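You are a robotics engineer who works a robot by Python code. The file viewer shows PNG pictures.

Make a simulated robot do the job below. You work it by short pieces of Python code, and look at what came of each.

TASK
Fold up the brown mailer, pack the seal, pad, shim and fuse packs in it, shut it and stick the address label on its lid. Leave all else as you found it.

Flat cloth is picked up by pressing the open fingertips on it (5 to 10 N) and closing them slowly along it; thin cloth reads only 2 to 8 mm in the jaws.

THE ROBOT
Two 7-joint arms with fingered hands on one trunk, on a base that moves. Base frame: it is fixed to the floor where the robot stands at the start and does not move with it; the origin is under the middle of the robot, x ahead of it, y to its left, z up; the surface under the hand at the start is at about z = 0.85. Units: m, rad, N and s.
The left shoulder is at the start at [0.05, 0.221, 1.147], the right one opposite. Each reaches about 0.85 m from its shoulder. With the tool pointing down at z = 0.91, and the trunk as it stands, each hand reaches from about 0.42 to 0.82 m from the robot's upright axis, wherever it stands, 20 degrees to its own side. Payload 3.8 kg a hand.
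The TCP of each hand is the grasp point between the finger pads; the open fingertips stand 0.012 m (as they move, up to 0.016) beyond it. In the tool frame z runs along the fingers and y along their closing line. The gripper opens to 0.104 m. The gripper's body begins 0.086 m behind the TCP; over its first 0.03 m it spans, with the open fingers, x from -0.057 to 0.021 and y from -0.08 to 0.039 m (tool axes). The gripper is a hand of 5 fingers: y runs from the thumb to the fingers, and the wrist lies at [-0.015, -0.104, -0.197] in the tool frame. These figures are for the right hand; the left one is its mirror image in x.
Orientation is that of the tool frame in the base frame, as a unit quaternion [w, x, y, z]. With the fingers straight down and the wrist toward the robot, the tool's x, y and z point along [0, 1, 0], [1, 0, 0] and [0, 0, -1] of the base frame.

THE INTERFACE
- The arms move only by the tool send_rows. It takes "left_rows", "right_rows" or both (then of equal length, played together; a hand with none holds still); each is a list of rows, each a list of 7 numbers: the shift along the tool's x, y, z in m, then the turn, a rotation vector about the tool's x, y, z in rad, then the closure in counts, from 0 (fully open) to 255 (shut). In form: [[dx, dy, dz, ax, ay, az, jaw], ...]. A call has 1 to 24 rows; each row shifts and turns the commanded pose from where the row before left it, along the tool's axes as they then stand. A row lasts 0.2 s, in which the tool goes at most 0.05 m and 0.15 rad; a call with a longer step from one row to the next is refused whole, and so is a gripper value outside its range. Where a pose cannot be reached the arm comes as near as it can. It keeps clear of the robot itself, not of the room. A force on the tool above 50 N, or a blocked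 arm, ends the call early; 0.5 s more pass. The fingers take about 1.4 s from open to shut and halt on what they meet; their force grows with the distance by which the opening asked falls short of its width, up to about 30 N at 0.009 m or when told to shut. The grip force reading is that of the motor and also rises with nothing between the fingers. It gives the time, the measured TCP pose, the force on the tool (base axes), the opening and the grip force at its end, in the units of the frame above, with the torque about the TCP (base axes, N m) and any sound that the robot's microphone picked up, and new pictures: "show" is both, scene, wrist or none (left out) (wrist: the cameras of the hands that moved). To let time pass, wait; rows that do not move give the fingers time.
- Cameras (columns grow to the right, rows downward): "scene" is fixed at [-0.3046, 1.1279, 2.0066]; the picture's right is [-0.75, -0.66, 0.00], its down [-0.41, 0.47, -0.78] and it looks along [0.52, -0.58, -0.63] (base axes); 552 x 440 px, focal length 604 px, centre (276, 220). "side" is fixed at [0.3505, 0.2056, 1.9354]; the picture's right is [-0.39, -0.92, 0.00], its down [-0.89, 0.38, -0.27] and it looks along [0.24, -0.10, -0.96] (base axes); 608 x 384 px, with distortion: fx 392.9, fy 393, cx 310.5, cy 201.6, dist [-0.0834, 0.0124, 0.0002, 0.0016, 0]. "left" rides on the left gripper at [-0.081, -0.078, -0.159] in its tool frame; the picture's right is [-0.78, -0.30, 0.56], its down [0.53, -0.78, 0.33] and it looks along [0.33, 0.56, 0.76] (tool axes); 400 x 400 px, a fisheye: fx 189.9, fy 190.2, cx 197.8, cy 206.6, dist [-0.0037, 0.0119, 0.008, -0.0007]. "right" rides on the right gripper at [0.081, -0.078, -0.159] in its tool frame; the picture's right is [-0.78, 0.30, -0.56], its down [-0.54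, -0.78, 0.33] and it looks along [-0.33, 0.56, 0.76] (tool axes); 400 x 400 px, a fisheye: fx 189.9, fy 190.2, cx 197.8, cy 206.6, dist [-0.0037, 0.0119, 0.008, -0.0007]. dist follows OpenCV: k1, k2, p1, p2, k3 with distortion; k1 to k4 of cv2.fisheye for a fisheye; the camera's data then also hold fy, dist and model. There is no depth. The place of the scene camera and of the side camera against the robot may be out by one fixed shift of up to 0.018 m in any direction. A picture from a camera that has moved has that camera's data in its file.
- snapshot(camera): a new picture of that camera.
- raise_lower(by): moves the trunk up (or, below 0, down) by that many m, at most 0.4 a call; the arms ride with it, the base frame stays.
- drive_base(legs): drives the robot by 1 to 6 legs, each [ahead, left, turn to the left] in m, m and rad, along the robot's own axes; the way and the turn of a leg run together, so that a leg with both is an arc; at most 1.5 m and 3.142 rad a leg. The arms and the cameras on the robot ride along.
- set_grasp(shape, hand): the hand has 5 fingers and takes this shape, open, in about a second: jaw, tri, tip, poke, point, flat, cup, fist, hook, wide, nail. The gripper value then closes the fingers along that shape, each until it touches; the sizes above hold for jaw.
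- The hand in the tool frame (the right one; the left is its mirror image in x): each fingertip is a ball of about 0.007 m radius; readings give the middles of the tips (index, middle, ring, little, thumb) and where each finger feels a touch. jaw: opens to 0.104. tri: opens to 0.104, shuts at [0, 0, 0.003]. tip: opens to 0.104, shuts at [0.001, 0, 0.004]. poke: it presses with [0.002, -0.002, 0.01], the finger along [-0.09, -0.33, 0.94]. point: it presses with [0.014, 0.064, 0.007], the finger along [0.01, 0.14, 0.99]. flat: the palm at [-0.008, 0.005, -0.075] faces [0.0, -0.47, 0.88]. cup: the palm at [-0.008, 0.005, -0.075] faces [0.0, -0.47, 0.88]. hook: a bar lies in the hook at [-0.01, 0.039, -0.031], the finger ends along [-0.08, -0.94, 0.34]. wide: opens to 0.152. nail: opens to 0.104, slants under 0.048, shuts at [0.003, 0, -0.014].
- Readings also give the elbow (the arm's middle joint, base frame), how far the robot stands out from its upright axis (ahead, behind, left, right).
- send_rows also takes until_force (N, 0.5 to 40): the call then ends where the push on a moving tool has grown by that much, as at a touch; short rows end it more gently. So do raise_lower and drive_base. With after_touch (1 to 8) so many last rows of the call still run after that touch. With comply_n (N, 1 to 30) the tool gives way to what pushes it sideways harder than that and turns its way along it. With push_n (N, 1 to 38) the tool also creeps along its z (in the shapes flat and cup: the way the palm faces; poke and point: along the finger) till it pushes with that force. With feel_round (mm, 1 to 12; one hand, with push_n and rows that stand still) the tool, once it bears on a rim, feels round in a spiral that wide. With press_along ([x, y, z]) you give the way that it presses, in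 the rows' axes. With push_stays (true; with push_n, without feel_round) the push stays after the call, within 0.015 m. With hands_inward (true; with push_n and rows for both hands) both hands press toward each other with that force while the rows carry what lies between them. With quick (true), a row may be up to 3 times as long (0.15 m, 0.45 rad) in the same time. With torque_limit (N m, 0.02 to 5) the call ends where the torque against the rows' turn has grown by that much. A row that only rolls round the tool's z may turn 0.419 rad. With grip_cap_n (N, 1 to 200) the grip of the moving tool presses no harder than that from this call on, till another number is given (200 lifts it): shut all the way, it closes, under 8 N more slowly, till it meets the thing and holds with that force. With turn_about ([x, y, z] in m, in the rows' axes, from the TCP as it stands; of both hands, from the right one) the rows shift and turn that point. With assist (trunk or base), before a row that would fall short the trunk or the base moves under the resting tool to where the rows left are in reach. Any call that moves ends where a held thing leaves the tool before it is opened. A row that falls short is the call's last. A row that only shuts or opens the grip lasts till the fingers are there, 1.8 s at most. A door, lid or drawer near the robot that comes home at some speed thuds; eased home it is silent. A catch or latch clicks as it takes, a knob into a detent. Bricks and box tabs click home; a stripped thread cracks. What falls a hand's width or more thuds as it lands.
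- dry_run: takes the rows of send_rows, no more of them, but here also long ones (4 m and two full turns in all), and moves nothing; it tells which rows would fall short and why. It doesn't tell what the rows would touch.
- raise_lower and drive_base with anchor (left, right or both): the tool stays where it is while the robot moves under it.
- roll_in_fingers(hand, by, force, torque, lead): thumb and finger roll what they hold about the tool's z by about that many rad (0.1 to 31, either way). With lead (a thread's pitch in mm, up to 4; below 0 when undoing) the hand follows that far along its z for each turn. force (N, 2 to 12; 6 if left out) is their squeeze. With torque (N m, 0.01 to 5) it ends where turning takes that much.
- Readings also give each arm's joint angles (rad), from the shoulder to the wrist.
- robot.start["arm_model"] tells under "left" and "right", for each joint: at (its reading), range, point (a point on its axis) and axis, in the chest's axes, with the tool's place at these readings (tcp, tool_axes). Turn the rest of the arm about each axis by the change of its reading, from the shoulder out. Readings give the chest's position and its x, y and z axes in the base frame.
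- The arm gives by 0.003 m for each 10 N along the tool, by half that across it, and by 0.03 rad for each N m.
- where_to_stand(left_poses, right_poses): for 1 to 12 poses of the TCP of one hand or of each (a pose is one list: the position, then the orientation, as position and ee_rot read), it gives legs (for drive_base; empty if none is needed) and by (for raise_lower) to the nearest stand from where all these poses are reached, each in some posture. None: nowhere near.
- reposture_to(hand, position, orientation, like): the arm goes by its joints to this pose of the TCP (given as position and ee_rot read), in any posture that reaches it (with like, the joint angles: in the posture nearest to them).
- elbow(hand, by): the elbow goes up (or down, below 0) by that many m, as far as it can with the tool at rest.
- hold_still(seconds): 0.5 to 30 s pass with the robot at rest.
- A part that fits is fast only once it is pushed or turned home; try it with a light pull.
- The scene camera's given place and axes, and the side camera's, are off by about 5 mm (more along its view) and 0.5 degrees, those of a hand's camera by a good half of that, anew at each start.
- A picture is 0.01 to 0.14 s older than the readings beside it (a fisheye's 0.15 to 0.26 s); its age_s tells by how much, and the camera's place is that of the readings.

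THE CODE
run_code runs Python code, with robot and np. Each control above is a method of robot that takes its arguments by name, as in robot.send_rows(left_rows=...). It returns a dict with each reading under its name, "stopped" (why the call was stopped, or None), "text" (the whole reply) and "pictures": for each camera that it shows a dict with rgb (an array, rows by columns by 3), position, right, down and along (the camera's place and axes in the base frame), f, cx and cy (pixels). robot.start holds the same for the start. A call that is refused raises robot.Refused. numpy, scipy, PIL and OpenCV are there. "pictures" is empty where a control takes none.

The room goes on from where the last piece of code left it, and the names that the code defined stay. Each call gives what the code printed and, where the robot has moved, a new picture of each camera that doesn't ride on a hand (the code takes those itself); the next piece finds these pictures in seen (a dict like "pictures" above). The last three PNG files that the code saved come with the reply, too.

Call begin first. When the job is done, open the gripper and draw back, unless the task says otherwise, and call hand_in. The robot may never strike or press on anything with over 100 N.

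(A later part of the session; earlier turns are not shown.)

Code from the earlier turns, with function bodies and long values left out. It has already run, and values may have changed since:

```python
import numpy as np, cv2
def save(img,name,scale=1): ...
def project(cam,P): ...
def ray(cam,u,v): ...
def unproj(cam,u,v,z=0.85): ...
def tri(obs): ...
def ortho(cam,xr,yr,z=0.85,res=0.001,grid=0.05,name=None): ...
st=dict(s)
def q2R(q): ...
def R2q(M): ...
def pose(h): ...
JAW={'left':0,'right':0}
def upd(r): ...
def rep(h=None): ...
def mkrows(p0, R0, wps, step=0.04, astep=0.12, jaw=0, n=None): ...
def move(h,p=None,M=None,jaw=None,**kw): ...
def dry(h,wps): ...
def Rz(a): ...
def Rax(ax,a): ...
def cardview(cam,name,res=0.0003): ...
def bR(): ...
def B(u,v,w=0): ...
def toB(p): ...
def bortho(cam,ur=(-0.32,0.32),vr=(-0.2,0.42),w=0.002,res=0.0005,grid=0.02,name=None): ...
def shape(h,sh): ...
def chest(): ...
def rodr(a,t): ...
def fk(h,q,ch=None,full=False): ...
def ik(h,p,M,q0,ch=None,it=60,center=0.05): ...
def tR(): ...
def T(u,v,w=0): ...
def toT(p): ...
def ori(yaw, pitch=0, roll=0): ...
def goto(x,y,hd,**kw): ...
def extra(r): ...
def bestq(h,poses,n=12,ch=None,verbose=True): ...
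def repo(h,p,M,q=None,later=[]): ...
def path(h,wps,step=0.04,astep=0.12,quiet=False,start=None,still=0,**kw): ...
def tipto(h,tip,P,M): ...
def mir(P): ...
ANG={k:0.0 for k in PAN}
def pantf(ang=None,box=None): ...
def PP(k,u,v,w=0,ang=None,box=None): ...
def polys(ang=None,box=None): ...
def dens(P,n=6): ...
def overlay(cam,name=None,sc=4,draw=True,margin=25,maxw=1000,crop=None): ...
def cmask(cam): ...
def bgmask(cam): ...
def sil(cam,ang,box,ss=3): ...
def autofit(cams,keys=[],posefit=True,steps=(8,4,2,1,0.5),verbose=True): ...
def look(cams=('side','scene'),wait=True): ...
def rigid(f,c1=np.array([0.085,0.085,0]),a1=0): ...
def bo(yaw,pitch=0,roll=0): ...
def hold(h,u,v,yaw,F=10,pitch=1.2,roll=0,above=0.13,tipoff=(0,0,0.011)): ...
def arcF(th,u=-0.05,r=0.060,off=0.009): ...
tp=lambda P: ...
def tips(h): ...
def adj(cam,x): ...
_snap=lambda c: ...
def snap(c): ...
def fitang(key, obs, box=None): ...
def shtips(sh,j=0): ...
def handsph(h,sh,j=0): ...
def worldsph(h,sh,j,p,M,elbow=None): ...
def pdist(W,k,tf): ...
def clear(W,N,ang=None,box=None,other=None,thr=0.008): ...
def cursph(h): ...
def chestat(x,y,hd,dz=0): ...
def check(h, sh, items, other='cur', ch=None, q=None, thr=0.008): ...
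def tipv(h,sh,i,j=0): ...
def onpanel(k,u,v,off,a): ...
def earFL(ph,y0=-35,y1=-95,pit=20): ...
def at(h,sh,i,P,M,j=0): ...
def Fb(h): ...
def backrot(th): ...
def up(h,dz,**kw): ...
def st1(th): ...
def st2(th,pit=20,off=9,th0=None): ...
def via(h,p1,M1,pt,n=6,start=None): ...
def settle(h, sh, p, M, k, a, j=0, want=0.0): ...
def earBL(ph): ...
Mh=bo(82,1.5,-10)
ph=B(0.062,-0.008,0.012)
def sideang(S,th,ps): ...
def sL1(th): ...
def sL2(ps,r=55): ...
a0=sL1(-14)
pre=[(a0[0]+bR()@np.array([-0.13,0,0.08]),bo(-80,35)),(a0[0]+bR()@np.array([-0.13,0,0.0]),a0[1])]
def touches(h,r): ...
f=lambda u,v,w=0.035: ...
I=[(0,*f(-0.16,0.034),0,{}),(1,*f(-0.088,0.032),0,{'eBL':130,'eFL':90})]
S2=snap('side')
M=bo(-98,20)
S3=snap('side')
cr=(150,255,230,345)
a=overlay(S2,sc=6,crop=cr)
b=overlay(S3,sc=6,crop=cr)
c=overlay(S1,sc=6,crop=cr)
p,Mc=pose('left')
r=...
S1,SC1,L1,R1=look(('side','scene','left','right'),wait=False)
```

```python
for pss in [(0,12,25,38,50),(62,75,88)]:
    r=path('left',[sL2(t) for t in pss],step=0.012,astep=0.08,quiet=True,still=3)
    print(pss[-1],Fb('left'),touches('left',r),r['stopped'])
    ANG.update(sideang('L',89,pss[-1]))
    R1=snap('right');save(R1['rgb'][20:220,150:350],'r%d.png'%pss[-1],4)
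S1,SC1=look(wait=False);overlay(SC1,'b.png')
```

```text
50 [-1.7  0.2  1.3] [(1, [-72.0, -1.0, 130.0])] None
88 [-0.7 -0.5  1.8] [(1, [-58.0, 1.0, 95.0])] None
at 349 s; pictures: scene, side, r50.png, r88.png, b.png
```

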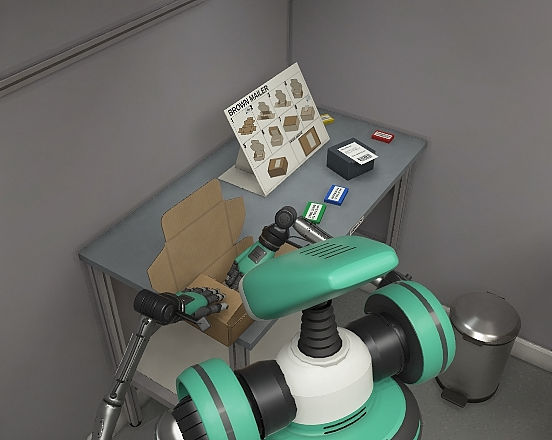

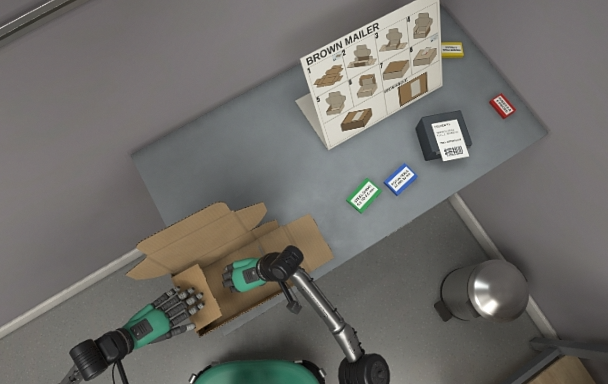

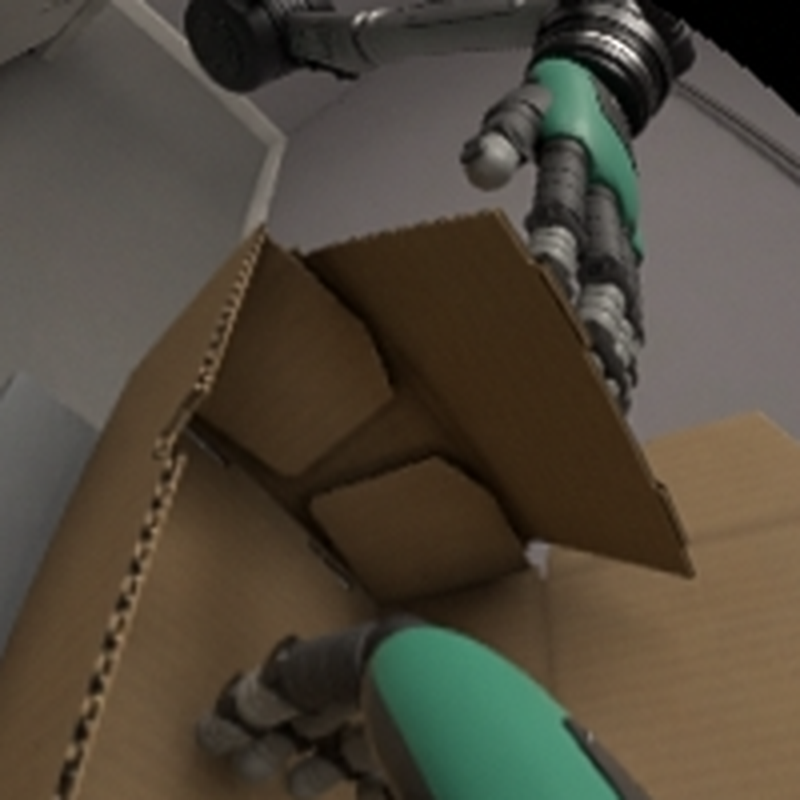

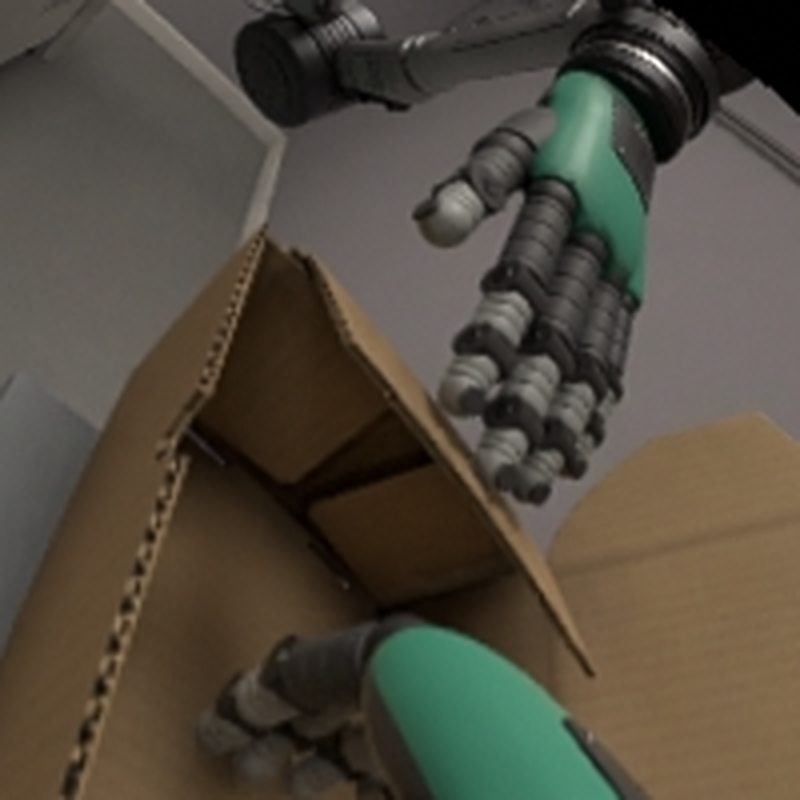

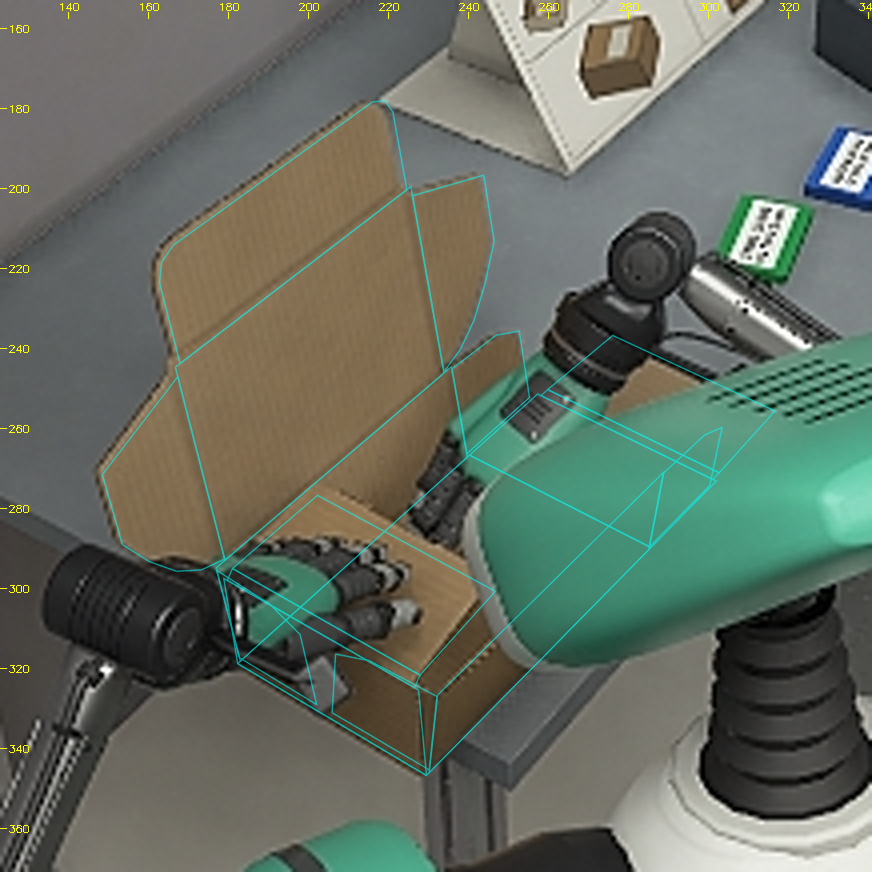

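```python
def sL3(ps,r=55):
    M=bo(-80,3.6-(ps-88)*0.6)
    return at('left','flat',1,onpanel('iL',-205-r,0,9,sideang('L',89,ps)),M)
check('left','flat',[(t,*sL3(t),0,sideang('L',89,t)) for t in (100,112)],thr=0.01)
r=path('left',[sL3(t) for t in (100,112)],step=0.012,astep=0.08,quiet=True,still=5)
print(Fb('left'),touches('left',r),r['stopped'])
R1=snap('right');save(R1['rgb'][20:220,150:350],'r1.png',4)
path('left',[sL2(t) for t in (88,60,30,0)],step=0.015,astep=0.1,quiet=True)
p,Mc=pose('left')
path('left',[(p+bR()@np.array([-0.08,0,0.02]),Mc)],step=0.02,quiet=True)
ANG.update(sideang('L',58,55))
S1,SC1,L1,R1=look(('side','scene','left','right'))
autofit([S1,SC1,L1],['sL','tL+iL'],posefit=False)
overlay(SC1,'b.png');overlay(L1,'c.png')
```

```text
100 ik 0.19 ['iL-tip0 0']
112 ik 0.25 ['iL-tip0 0']
[0.1 0.3 3.5] [(1, [-58.0, 1.0, 69.0])] None
fit 10157->9762 {'c': array([0.4949, 0.3807, 0.85  ]), 'a': np.float64(5.700000000000001)} T [0.0834 0.1049] {'front': 82, 'back': 83, 'eFL': 85, 'eBL': 85, 'sL': 67, 'tL': 30, 'iL': 30}
at 355 s; pictures: scene, side, r1.png, b.png, c.png
```

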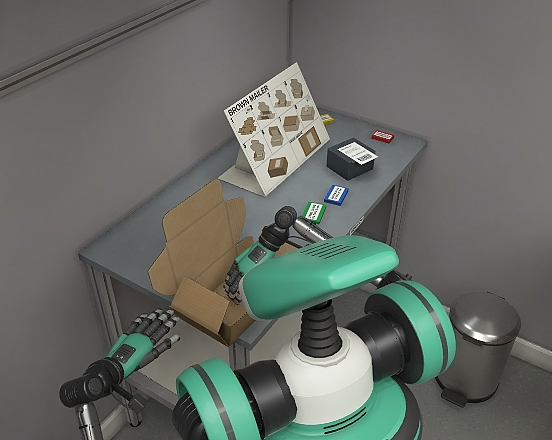

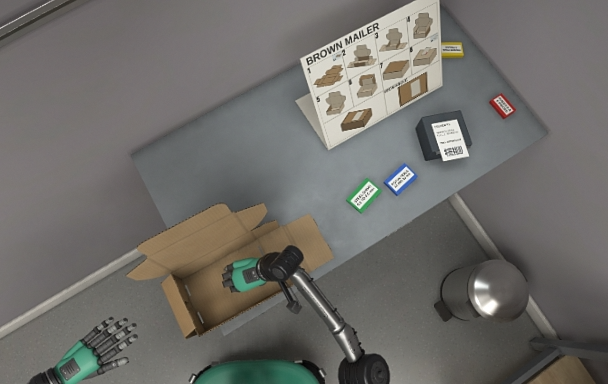

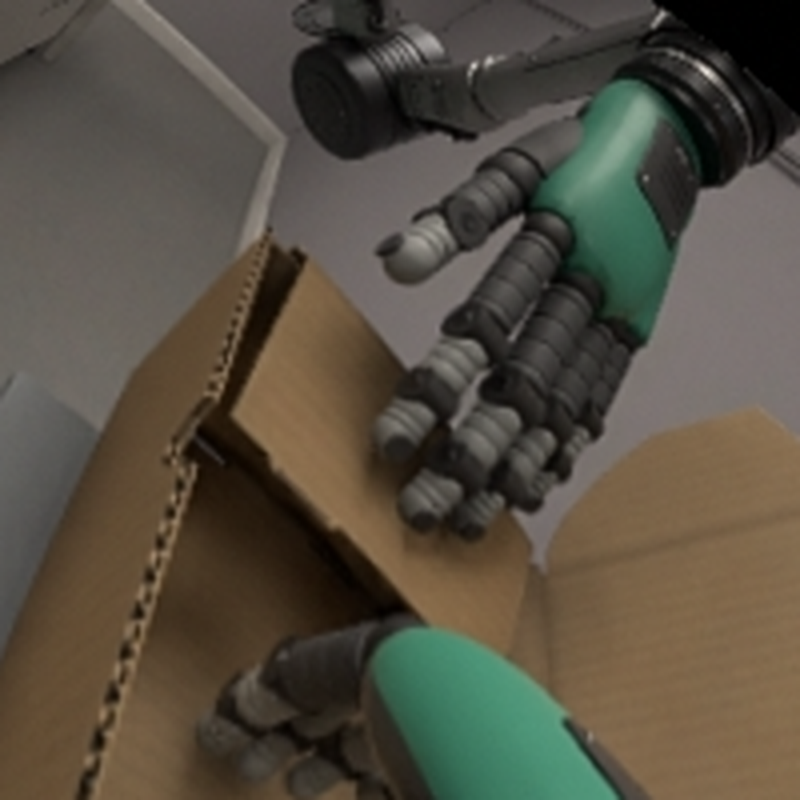

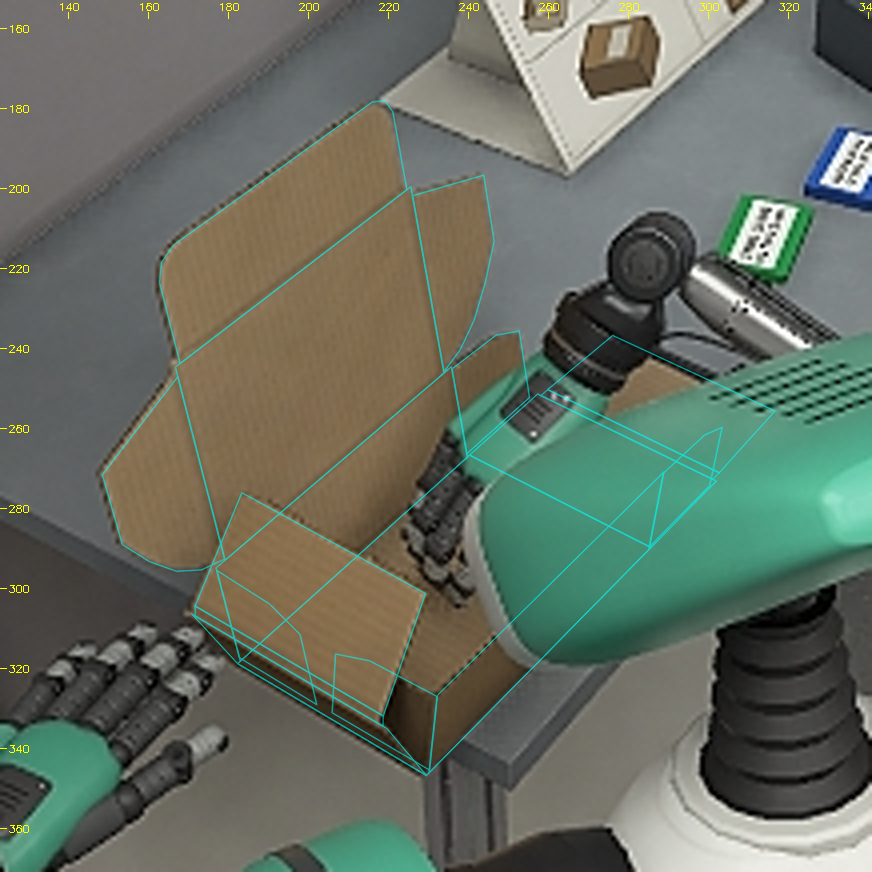

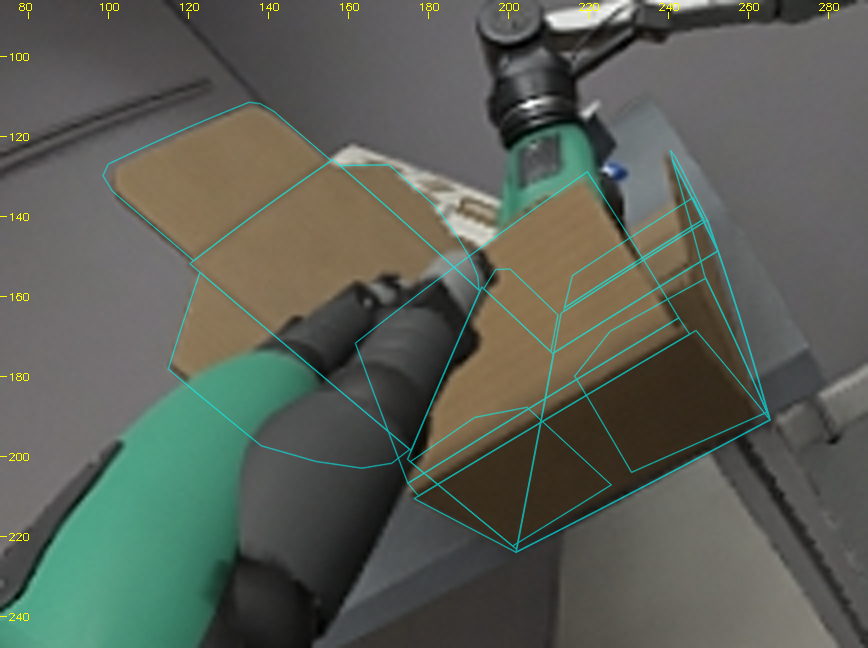

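```python
def roll(S,h,th,ps,r,hb,ex=0.0,v0=-10,pmax=None):
    sg=-1 if S=='L' else 1;a=sideang(S,th,ps)
    A=onpanel('i'+S,sg*(205+r),v0,8.5+ex,a);Bt=onpanel('s'+S,sg*(118.5+hb),v0,9+ex,a)
    d=A-Bt;n=np.linalg.norm(d);pit=np.degrees(np.arcsin(d[2]/n))
    j=int(np.clip(255*(0.117-n)/0.102,0,255));M=bo(90*sg,pit)
    return (A+Bt)/2-M@np.array([0,0,0.003]),M,j,a
shape('left','jaw')
SEQ=[(67,60,50,55,14),(67,60,50,55,2),(78,72,50,55,0),(88,86,50,55,0),(89,103,48,52,0),(89,120,46,48,0),(89,137,44,44,0),(89,152,42,41,0),(89,166,40,39,0),(90,178,39,39,0)]
I=[(x,*roll('L','left',*x)) for x in SEQ]
for i in I: print(i[0],toB(i[1]).round(3),round(np.degrees(np.arcsin(i[2][2,1]))),i[3])
pre=(I[0][1]-0.06*I[0][2][:,2],I[0][2],I[0][3])
check('left','jaw',[('p',*pre,{})]+I,thr=0.008)
print(dry('left',[pre]+[i[1:4] for i in I]))
```

```text
(67, 60, 50, 55, 14) [-0.152 -0.01   0.089] 75 54
(67, 60, 50, 55, 2) [-0.141 -0.01   0.088] 74 83
(78, 72, 50, 55, 0) [-0.118 -0.01   0.087] 54 94
(88, 86, 50, 55, 0) [-0.1  -0.01  0.08] 35 102
(89, 103, 48, 52, 0) [-0.098 -0.01   0.071] 25 117
(89, 120, 46, 48, 0) [-0.099 -0.01   0.062] 18 135
(89, 137, 44, 44, 0) [-0.103 -0.01   0.054] 13 157
(89, 152, 42, 41, 0) [-0.107 -0.01   0.048] 9 181
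(89, 166, 40, 39, 0) [-0.111 -0.01   0.045] 7 204
(90, 178, 39, 39, 0) [-0.114 -0.01   0.043] 2 225
p ik 0.37 []
(67, 60, 50, 55, 14) ik 0.41 []
(67, 60, 50, 55, 2) ik 0.41 ['sL-tip4 3', 'iL-tip1 1']
(78, 72, 50, 55, 0) ik 0.28 ['sL-tip4 1', 'iL-tip1 -1']
(88, 86, 50, 55, 0) ik 0.25 ['eFL-tip4 -1', 'sL-tip4 1', 'iL-tip1 -1']
(89, 103, 48, 52, 0) ik 0.27 ['eFL-tip4 -2', 'sL-tip4 0', 'iL-tip0 -1']
(89, 120, 46, 48, 0) ik 0.29 ['eFL-tip4 -2', 'sL-tip4 0', 'iL-tip0 -1']
(89, 137, 44, 44, 0) ik 0.31 ['eFL-tip4 -2', 'sL-tip4 1', 'iL-tip0 -1']
(89, 152, 42, 41, 0) ik 0.32 ['eFL-tip4 -3', 'sL-tip4 0', 'iL-tip0 -1']
(89, 166, 40, 39, 0) ik 0.32 ['eFL-tip4 -3', 'sL-tip4 1', 'iL-tip0 0']
(90, 178, 39, 39, 0) ik 0.35 ['eFL-tip4 -3', 'sL-tip4 1', 'iL-tip0 0']
every row is in reach
left fingertips at the last pose, as now bent (base frame): [[0.474, 0.437, 0.89], [0.491, 0.436, 0.89], [0.508, 0.436, 0.895], [0.525, 0.44, 0.915], [0.461, 0.545, 0.886]]
at 356 s; pictures: scene, side
```

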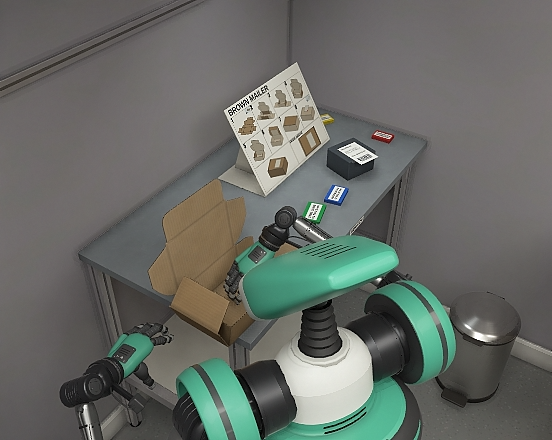

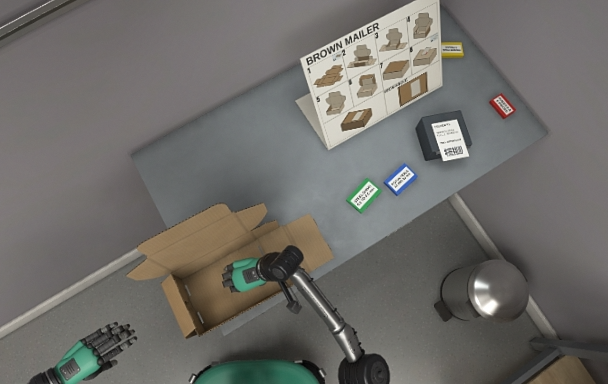

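```python
path('left',[pre],step=0.025,quiet=True,still=2)
for i in I[:7]:
    r=path('left',[i[1:4]],step=0.008,astep=0.08,quiet=True,still=1)
    print(i[0],Fb('left'),st['left_finger_gap'],st['left_gripper_force'],touches('left',r),r['stopped'])
    if r['stopped']:break
ANG.update(sideang('L',89,137))
S1,SC1,L1,R1=look(('side','scene','left','right'));save(R1['rgb'][20:220,150:350],'r1.png',4);overlay(L1,'b.png');overlay(S1,'c.png')
```

```text
(67, 60, 50, 55, 14) [ 0.2 -0.1  0.2] 0.0815 0.1 [] None
(67, 60, 50, 55, 2) [ 0.2 -0.1  0.2] 0.0697 0.0 [] None
(78, 72, 50, 55, 0) [ 0.2 -0.1  0.2] 0.0663 0.1 [(1, [-84.0, 2.0, 112.0])] None
(88, 86, 50, 55, 0) [ 0.2 -0.1  0.2] 0.0647 0.0 [(1, [-63.0, -1.0, 91.0])] None
(89, 103, 48, 52, 0) [ 0.2 -0.1  0.2] 0.0574 0.1 [(1, [-61.0, 2.0, 77.0])] None
(89, 120, 46, 48, 0) [ 0.2 -0.1  0.2] 0.0485 0.0 [(0, [-71.0, -16.0, 61.0]), (1, [-69.0, 1.0, 61.0])] None
(89, 137, 44, 44, 0) [ 0.2 -0.1  0.2] 0.0397 0.1 [(0, [-77.0, -17.0, 52.0]), (1, [-78.0, 1.0, 52.0])] None
at 369 s; pictures: scene, side, r1.png, b.png, c.png
```

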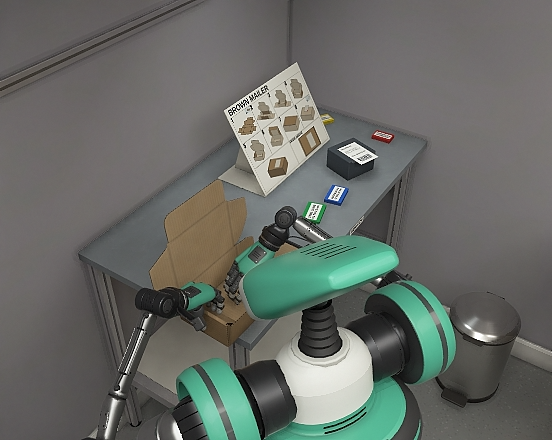

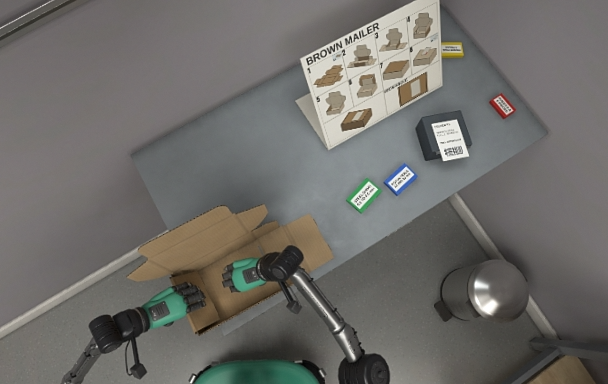

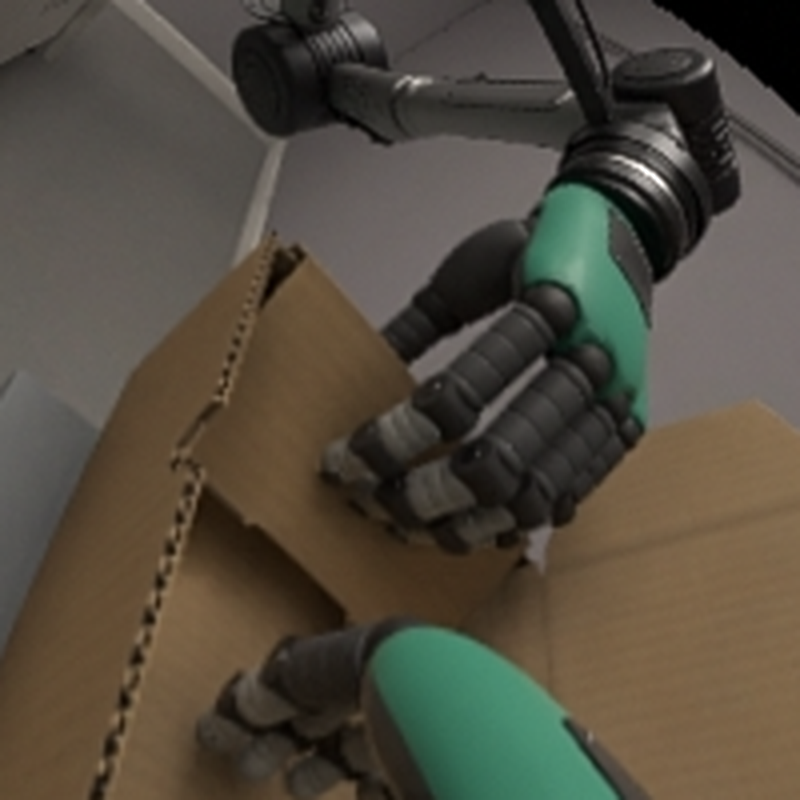

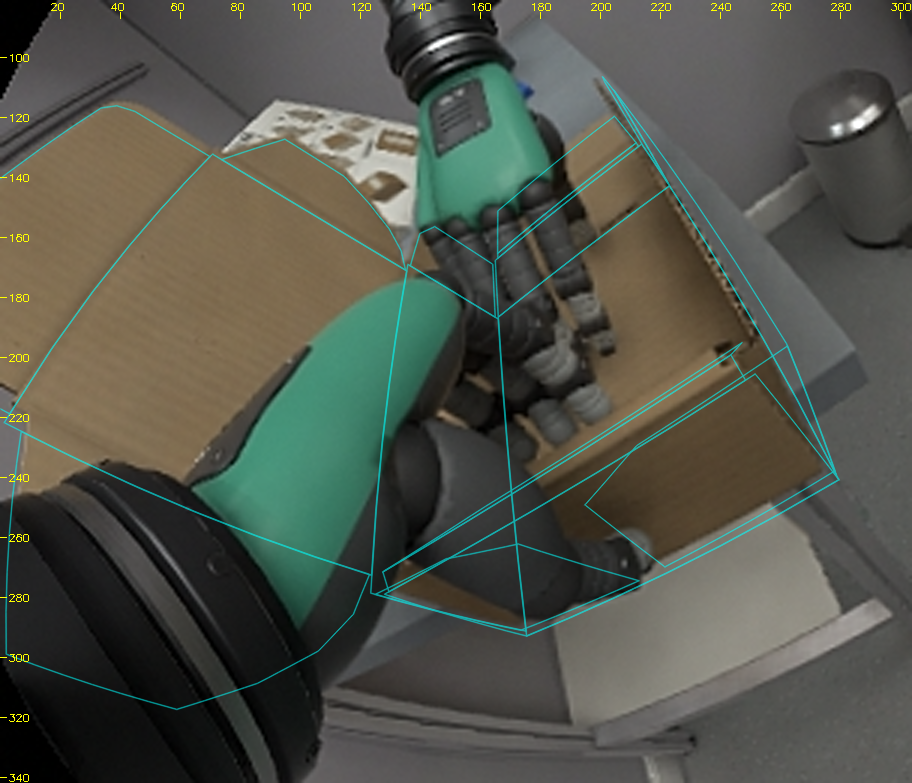

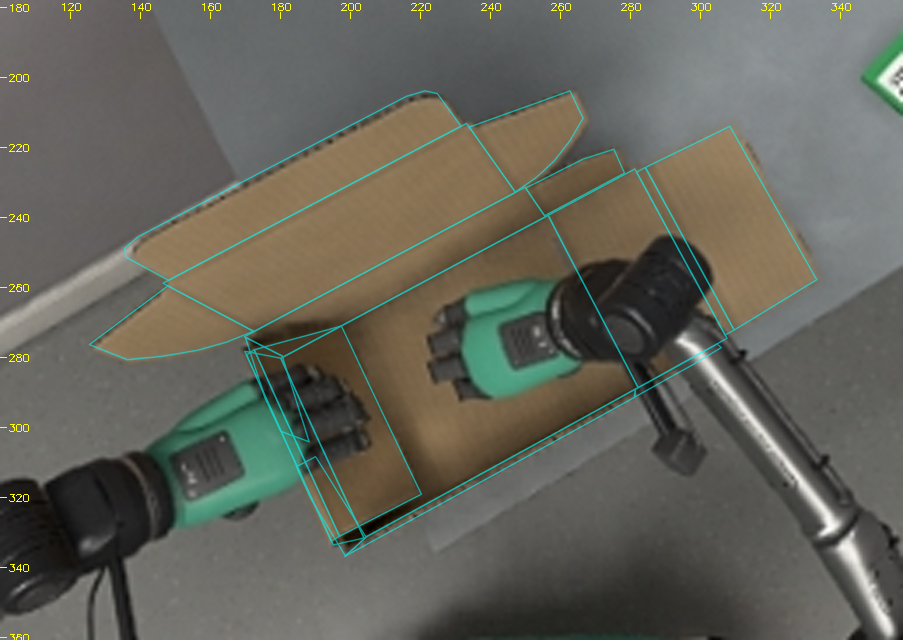

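```python
def upd(r):
    for k in list(st):
        if k.endswith('mean force') or k.endswith('_touch'): del st[k]
    for k,v in r.items():
        if k!='pictures': st[k]=v
    for l in r['text'].split('\n'):
        if 'sound' in l.lower() or 'click' in l or 'thud' in l or 'heard' in l: print('  SOUND>',l)
    return r
for i in I[7:]:
    r=path('left',[i[1:4]],step=0.004,astep=0.05,quiet=True,still=3)
    print(i[0],Fb('left'),st['left_finger_gap'],st['left_gripper_force'],touches('left',r),r['stopped'])
    if r['stopped']:break
ANG.update(sideang('L',90,180))
S1,SC1,L1,R1=look(('side','scene','left','right'));save(R1['rgb'][20:220,150:350],'r1.png',4);overlay(L1,'b.png')
```

```text
(89, 152, 42, 41, 0) [ 2.8 -0.7  2.9] 0.0329 0.0 [(0, [-88.0, -15.0, 43.0]), (1, [-87.0, 2.0, 45.0])] None
(89, 166, 40, 39, 0) [3.8 1.4 0.6] 0.0224 5.3 [(0, [-97.0, -15.0, 43.0]), (1, [-97.0, 2.0, 42.0]), (2, [-98.0, 19.0, 45.0]), (3, [-100.0, 35.0, 58.0]), (4, [-115.0, -9.0, 43.0])] None
(90, 178, 39, 39, 0) [7.9 1.8 2.1] 0.0165 13.7 [(0, [-101.0, -16.0, 41.0]), (1, [-101.0, 1.0, 41.0]), (2, [-101.0, 18.0, 45.0]), (3, [-102.0, 33.0, 57.0]), (4, [-114.0, -11.0, 44.0])] None
at 374 s; pictures: scene, side, r1.png, b.png
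```

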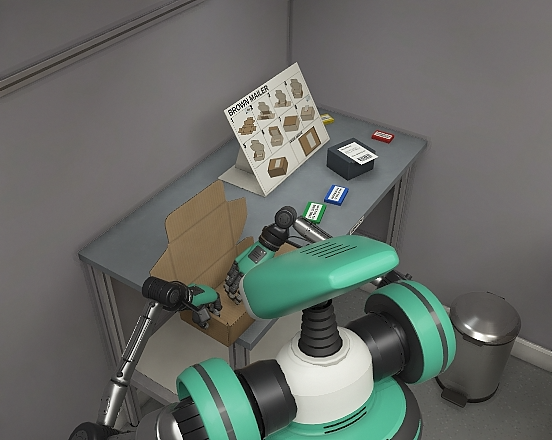

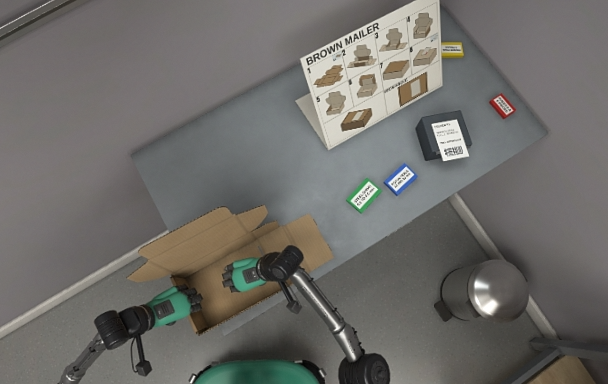

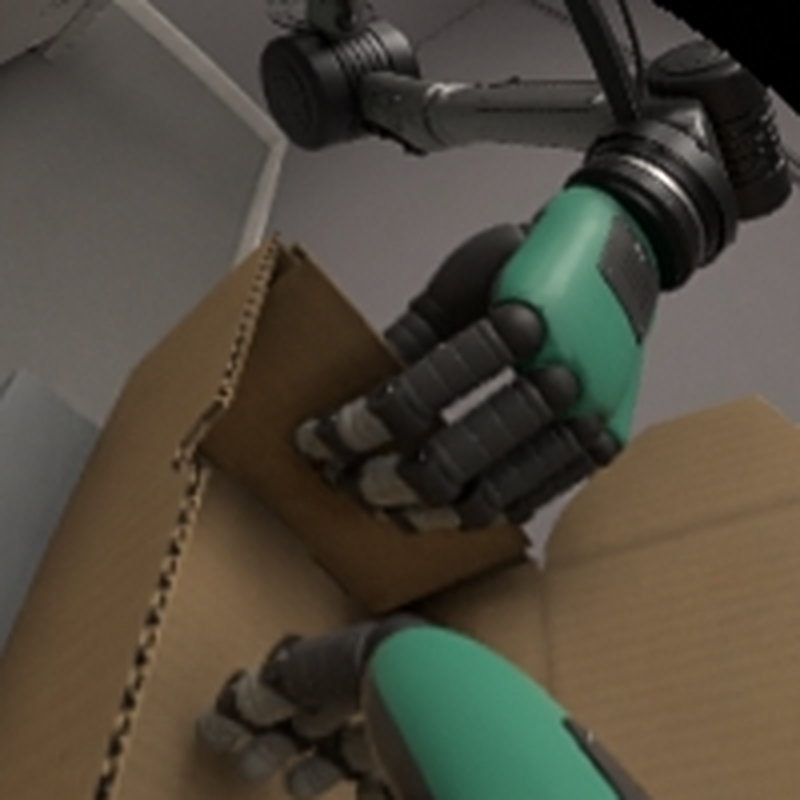

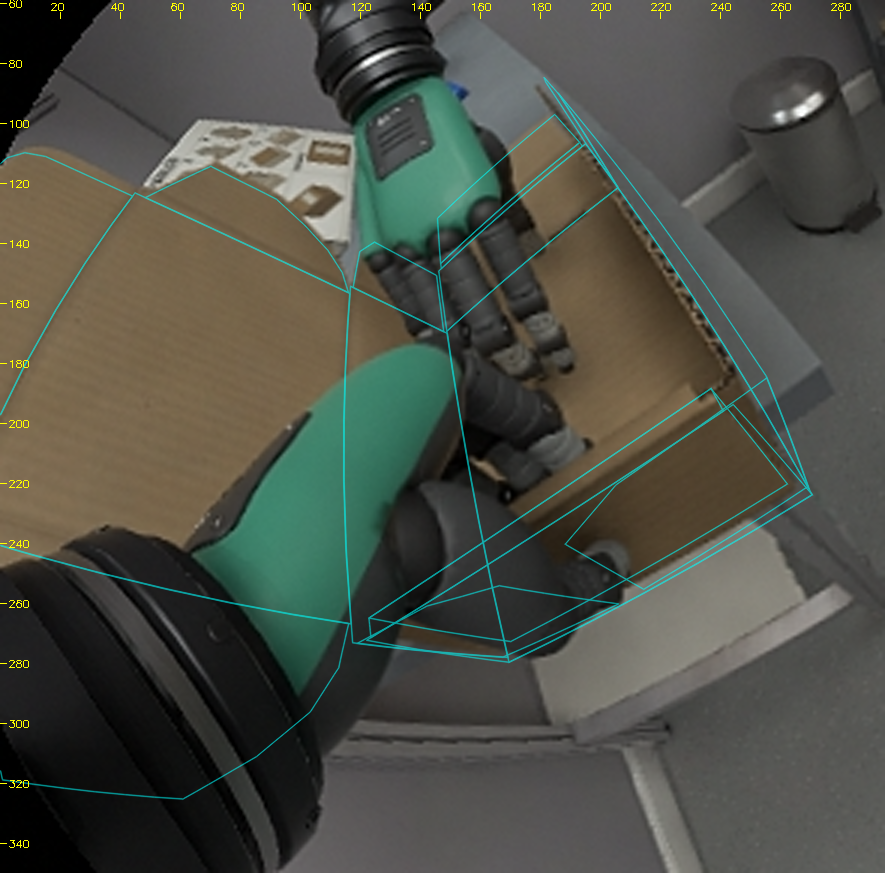

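```python
d=pose('left')[1].T@bR()@np.array([0.002,0,0])
for j,dd in [(240,d),(255,d*0)]:
    r=upd(robot.send_rows(left_rows=[list(map(float,dd))+[0,0,0,j]]+[[0,0,0,0,0,0,j]]*3));JAW['left']=j
    print(j,Fb('left'),st['left_finger_gap'],st['left_gripper_force'],touches('left',r),r['stopped']);extra(r)
S1,SC1,L1,R1=look(('side','scene','left','right'));save(R1['rgb'][60:200,160:300],'r1.png',6);overlay(L1,'b.png')
```

```text
240 [5.7 3.2 4.4] 0.0133 25.2 [(0, [-102.0, -15.0, 40.0]), (1, [-102.0, -1.0, 40.0]), (2, [-103.0, 16.0, 44.0]), (3, [-103.0, 31.0, 56.0]), (4, [-114.0, -12.0, 43.0])] None
  > left_touch: [[-0.0032, 0.0106, 0.0045], [0.0103, 0.0107, 0.0043], [0.0275, 0.0097, 0.0004], [0.0431, 0.0105, -0.0122], [-0.0006, -0.0015, 0.0008]]
  > right_touch: [[0.0086, 0.0546, 0.0099], -, -, -, [0.001, -0.0583, 0.01]]
  > left joints allow a turn about the tool's z of: [3.142, -2.618]
255 [4.2 2.3 4.9] 0.0126 30.0 [(0, [-102.0, -16.0, 42.0]), (1, [-102.0, 2.0, 41.0]), (2, [-102.0, 19.0, 44.0]), (3, [-104.0, 33.0, 57.0]), (4, [-115.0, -9.0, 44.0])] None
  > left_touch: [[-0.0065, 0.0094, 0.0041], [0.0111, 0.0099, 0.0043], [0.0281, 0.0102, 0.0014], [0.0429, 0.0088, -0.0115], [0.0002, -0.0033, 0.0007]]
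  > right_touch: [[0.009, 0.0546, 0.0103], -, -, -, [0.0009, -0.0582, 0.0101]]
  > left joints allow a turn about the tool's z of: [3.142, -2.618]
at 377 s; pictures: scene, side, r1.png, b.png
```

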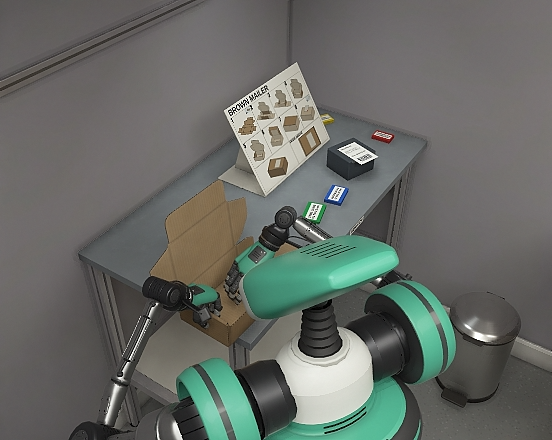

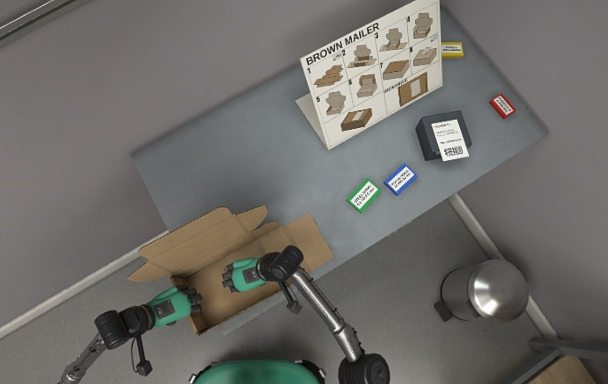

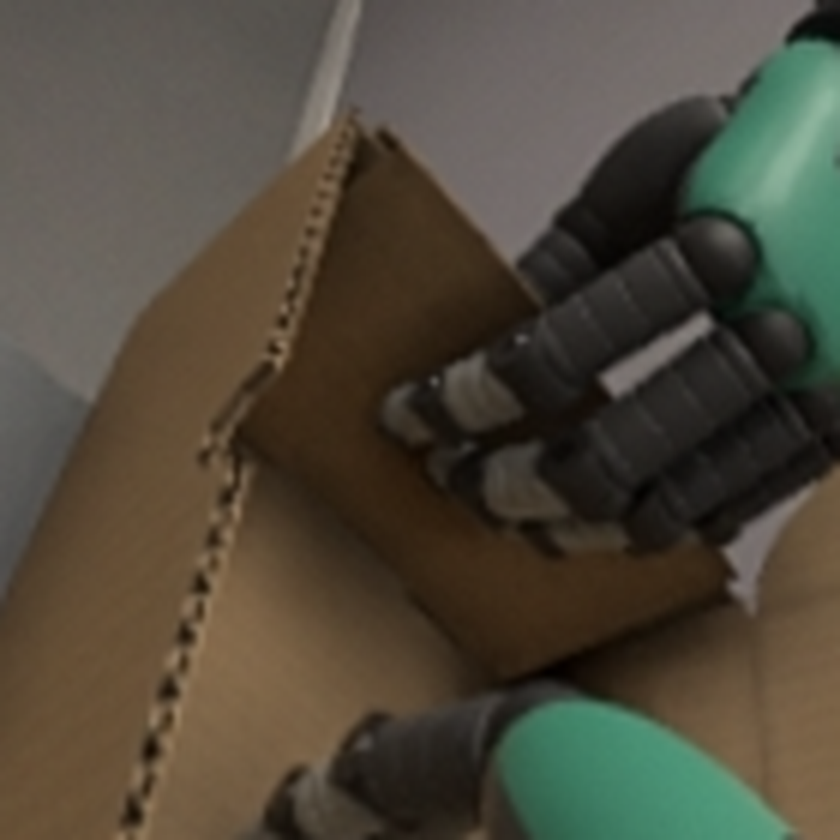

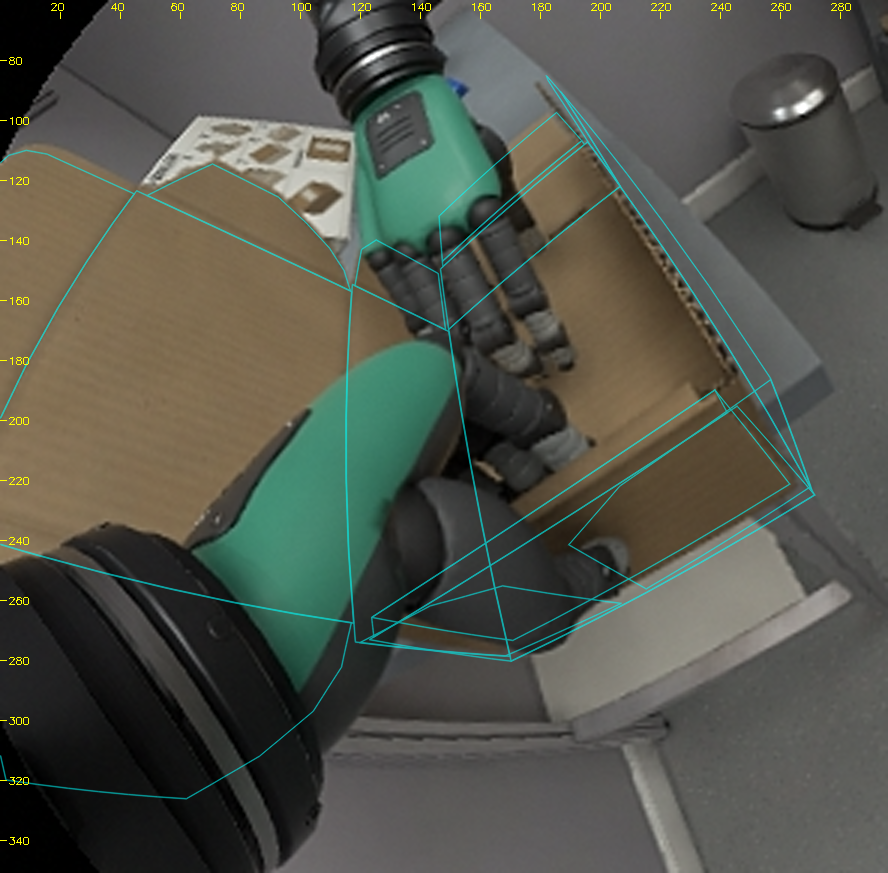

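```python
def rows_rel(h,dB,j,n=1,still=3,rv=(0,0,0),**kw):
    M=pose(h)[1];d=M.T@bR()@np.array(dB,float)/n;rr=M.T@bR()@np.radians(np.array(rv,float))/n
    r=upd(robot.send_rows(**{h+'_rows':[list(map(float,d))+list(map(float,rr))+[j]]*n+[[0,0,0,0,0,0,j]]*still},**kw));JAW[h]=j
    print(j,'F',Fb(h),'gap',st[h+'_finger_gap'],st[h+'_gripper_force'],'tcp',(toB(pose(h)[0])*1000).round(),touches(h,r),r['stopped']);return r
r=rows_rel('left',(0.002,0,0),200)
r=rows_rel('left',(0,0,-0.019),200,n=5)
r=rows_rel('left',(-0.001,0,0),255,still=5)
print(r['text'])
S1,SC1,L1,R1=look(('side','scene','left','right'));save(R1['rgb'][60:200,160:300],'r1.png',6);overlay(L1,'b.png')
```

```text
200 F [1.5 0.8 2.2] gap 0.0244 0.0 tcp [-111.  -11.   43.] [(0, [-97.0, -18.0, 39.0]), (1, [-97.0, 0.0, 40.0])] None
200 F [ 1.4 -0.2  0.8] gap 0.0225 0.2 tcp [-112.  -12.   24.] [(0, [-100.0, -18.0, 21.0]), (1, [-100.0, -0.0, 21.0])] None
255 F [-3.4  0.7 -0.2] gap 0.0106 30.0 tcp [-115.  -12.   21.] [(0, [-106.0, -17.0, 18.0]), (1, [-106.0, -1.0, 19.0]), (2, [-106.0, 15.0, 22.0]), (3, [-105.0, 30.0, 34.0]), (4, [-115.0, -12.0, 19.0])] None
time: 382.7
left_position: [0.4714, 0.494, 0.8711]
left_ee_rot: [0.018, 0.999, 0.05, 0.001]
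left_contact_force: [0.1, 2.9, 0.3]
left_mean force: [0.36, 3.45, -0.18]
left_moment: [0.0, -0.01, -0.16]
left_finger_gap: 0.0106
left_gripper_force: 30.0
left_shape: jaw
left_fingertips: [[-0.0067, 0.0128, 0.0031], [0.011, 0.0145, 0.0031], [0.0269, 0.0131, 0.0002], [0.0434, 0.0143, -0.0128], [0.0007, -0.0052, 0.0003]]
left_touch: [[-0.0053, 0.0095, 0.0031], [0.0111, 0.0093, 0.0026], [0.0271, 0.0092, -0.0004], [0.0424, 0.0103, -0.0129], [0.0004, 0.0, 0.0019]]
left_joint angles: [0.757, 0.702, -0.564, 2.169, 1.15, -1.419, -0.162]
left_elbow: [0.369, 0.8802, 0.9202]
right_position: [0.4926, 0.3204, 0.8639]
right_ee_rot: [0.091, 0.018, 0.996, 0.007]
right_contact_force: [-2.3, 0.3, 23.0]
right_mean force: [-2.34, 0.29, 23.18]
right_still pressing with: 24
right_moment: [-0.38, 0.09, -0.08]
right_finger_gap: 0.0856
right_gripper_force: 1.1
right_shape: jaw
right_fingertips: [[0.0053, 0.0499, 0.0041], [-0.0108, 0.0486, 0.0038], [-0.0284, 0.0508, 0.0006], [-0.0439, 0.0509, -0.0154], [-0.0022, -0.0522, 0.0032]]
right_touch: [[0.0093, 0.0558, 0.0104], -, -, -, [0.0004, -0.0591, 0.0107]]
right_joint angles: [1.019, 0.548, -0.648, 1.627, 1.484, -1.58, -1.183]
right_elbow: [0.1711, 0.1475, 0.9403]
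left joints allow a turn about the tool's z of: [3.142, -1.396]
trunk travel left (down, up): [-0.183, 0.274]
robot x, y, heading: [0.0356, 0.5769, -0.345]
stands out: [0.584, 0.378, 0.474, 0.436]
chest position: [0.0586, 0.5703, 1.1072]
chest axes: [[0.9221, -0.3356, -0.1927], [0.3419, 0.9398, -0.0009], [0.1814, -0.0651, 0.9813]]
at 383 s; pictures: scene, side, r1.png, b.png
```

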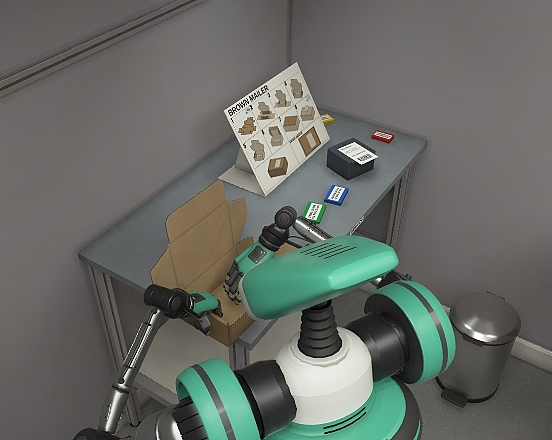

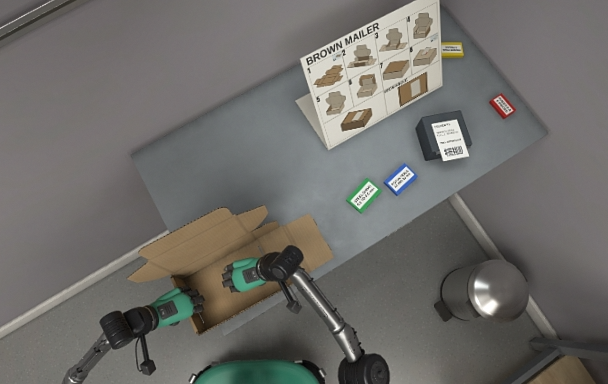

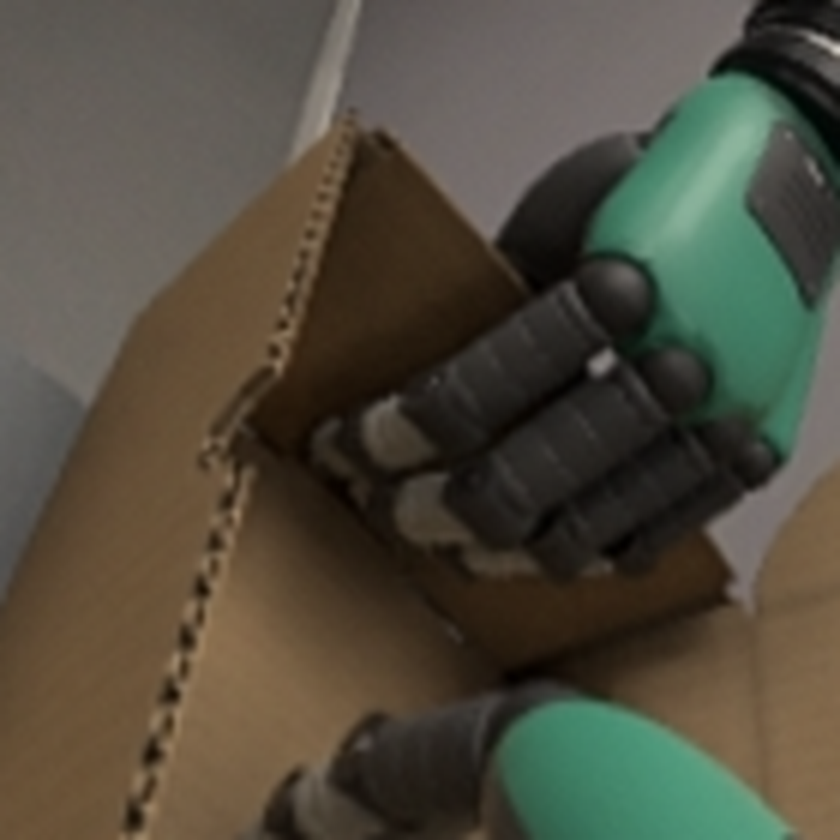

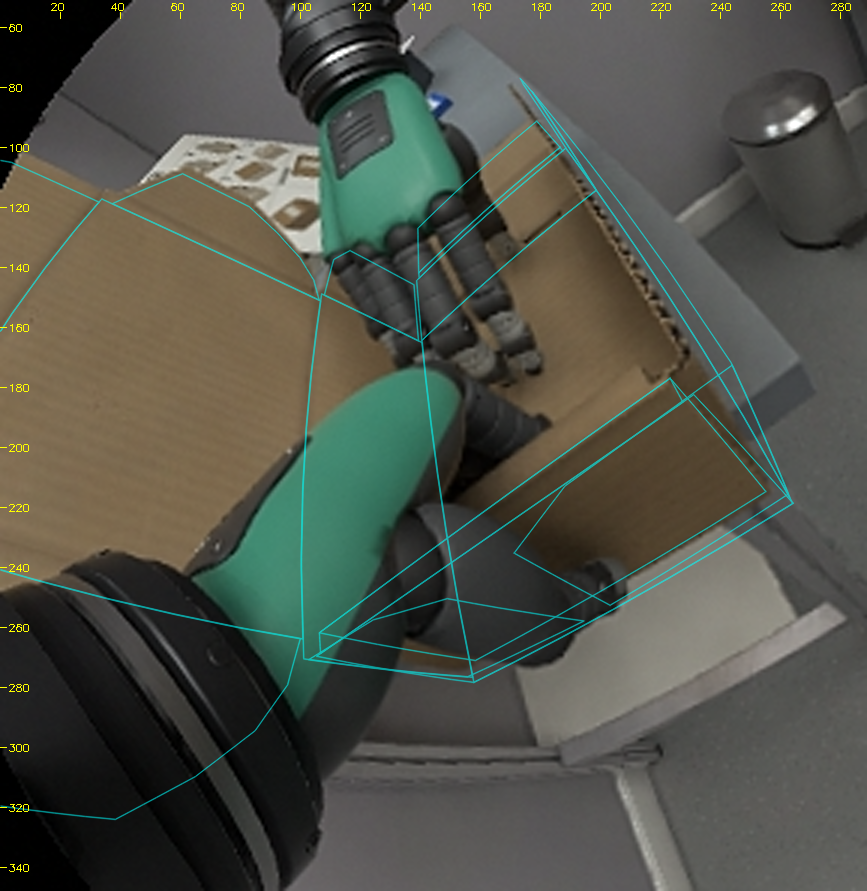

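```python
r=rows_rel('left',(0.003,0,0),215)
r=rows_rel('left',(0.0,0,0),150)
upd(robot.hold_still(seconds=1))
R1=snap('right');save(R1['rgb'][60:200,160:300],'r1.png',6)
```

```text
215 F [-2.3 -0.4 -0.4] gap 0.0145 0.1 tcp [-110.  -12.   23.] [(0, [-104.0, -19.0, 20.0]), (4, [-114.0, -13.0, 20.0])] None
150 F [-0.6 -0.  -0.2] gap 0.0423 0.0 tcp [-109.  -12.   23.] [] None
at 387 s; pictures: scene, side, r1.png
```

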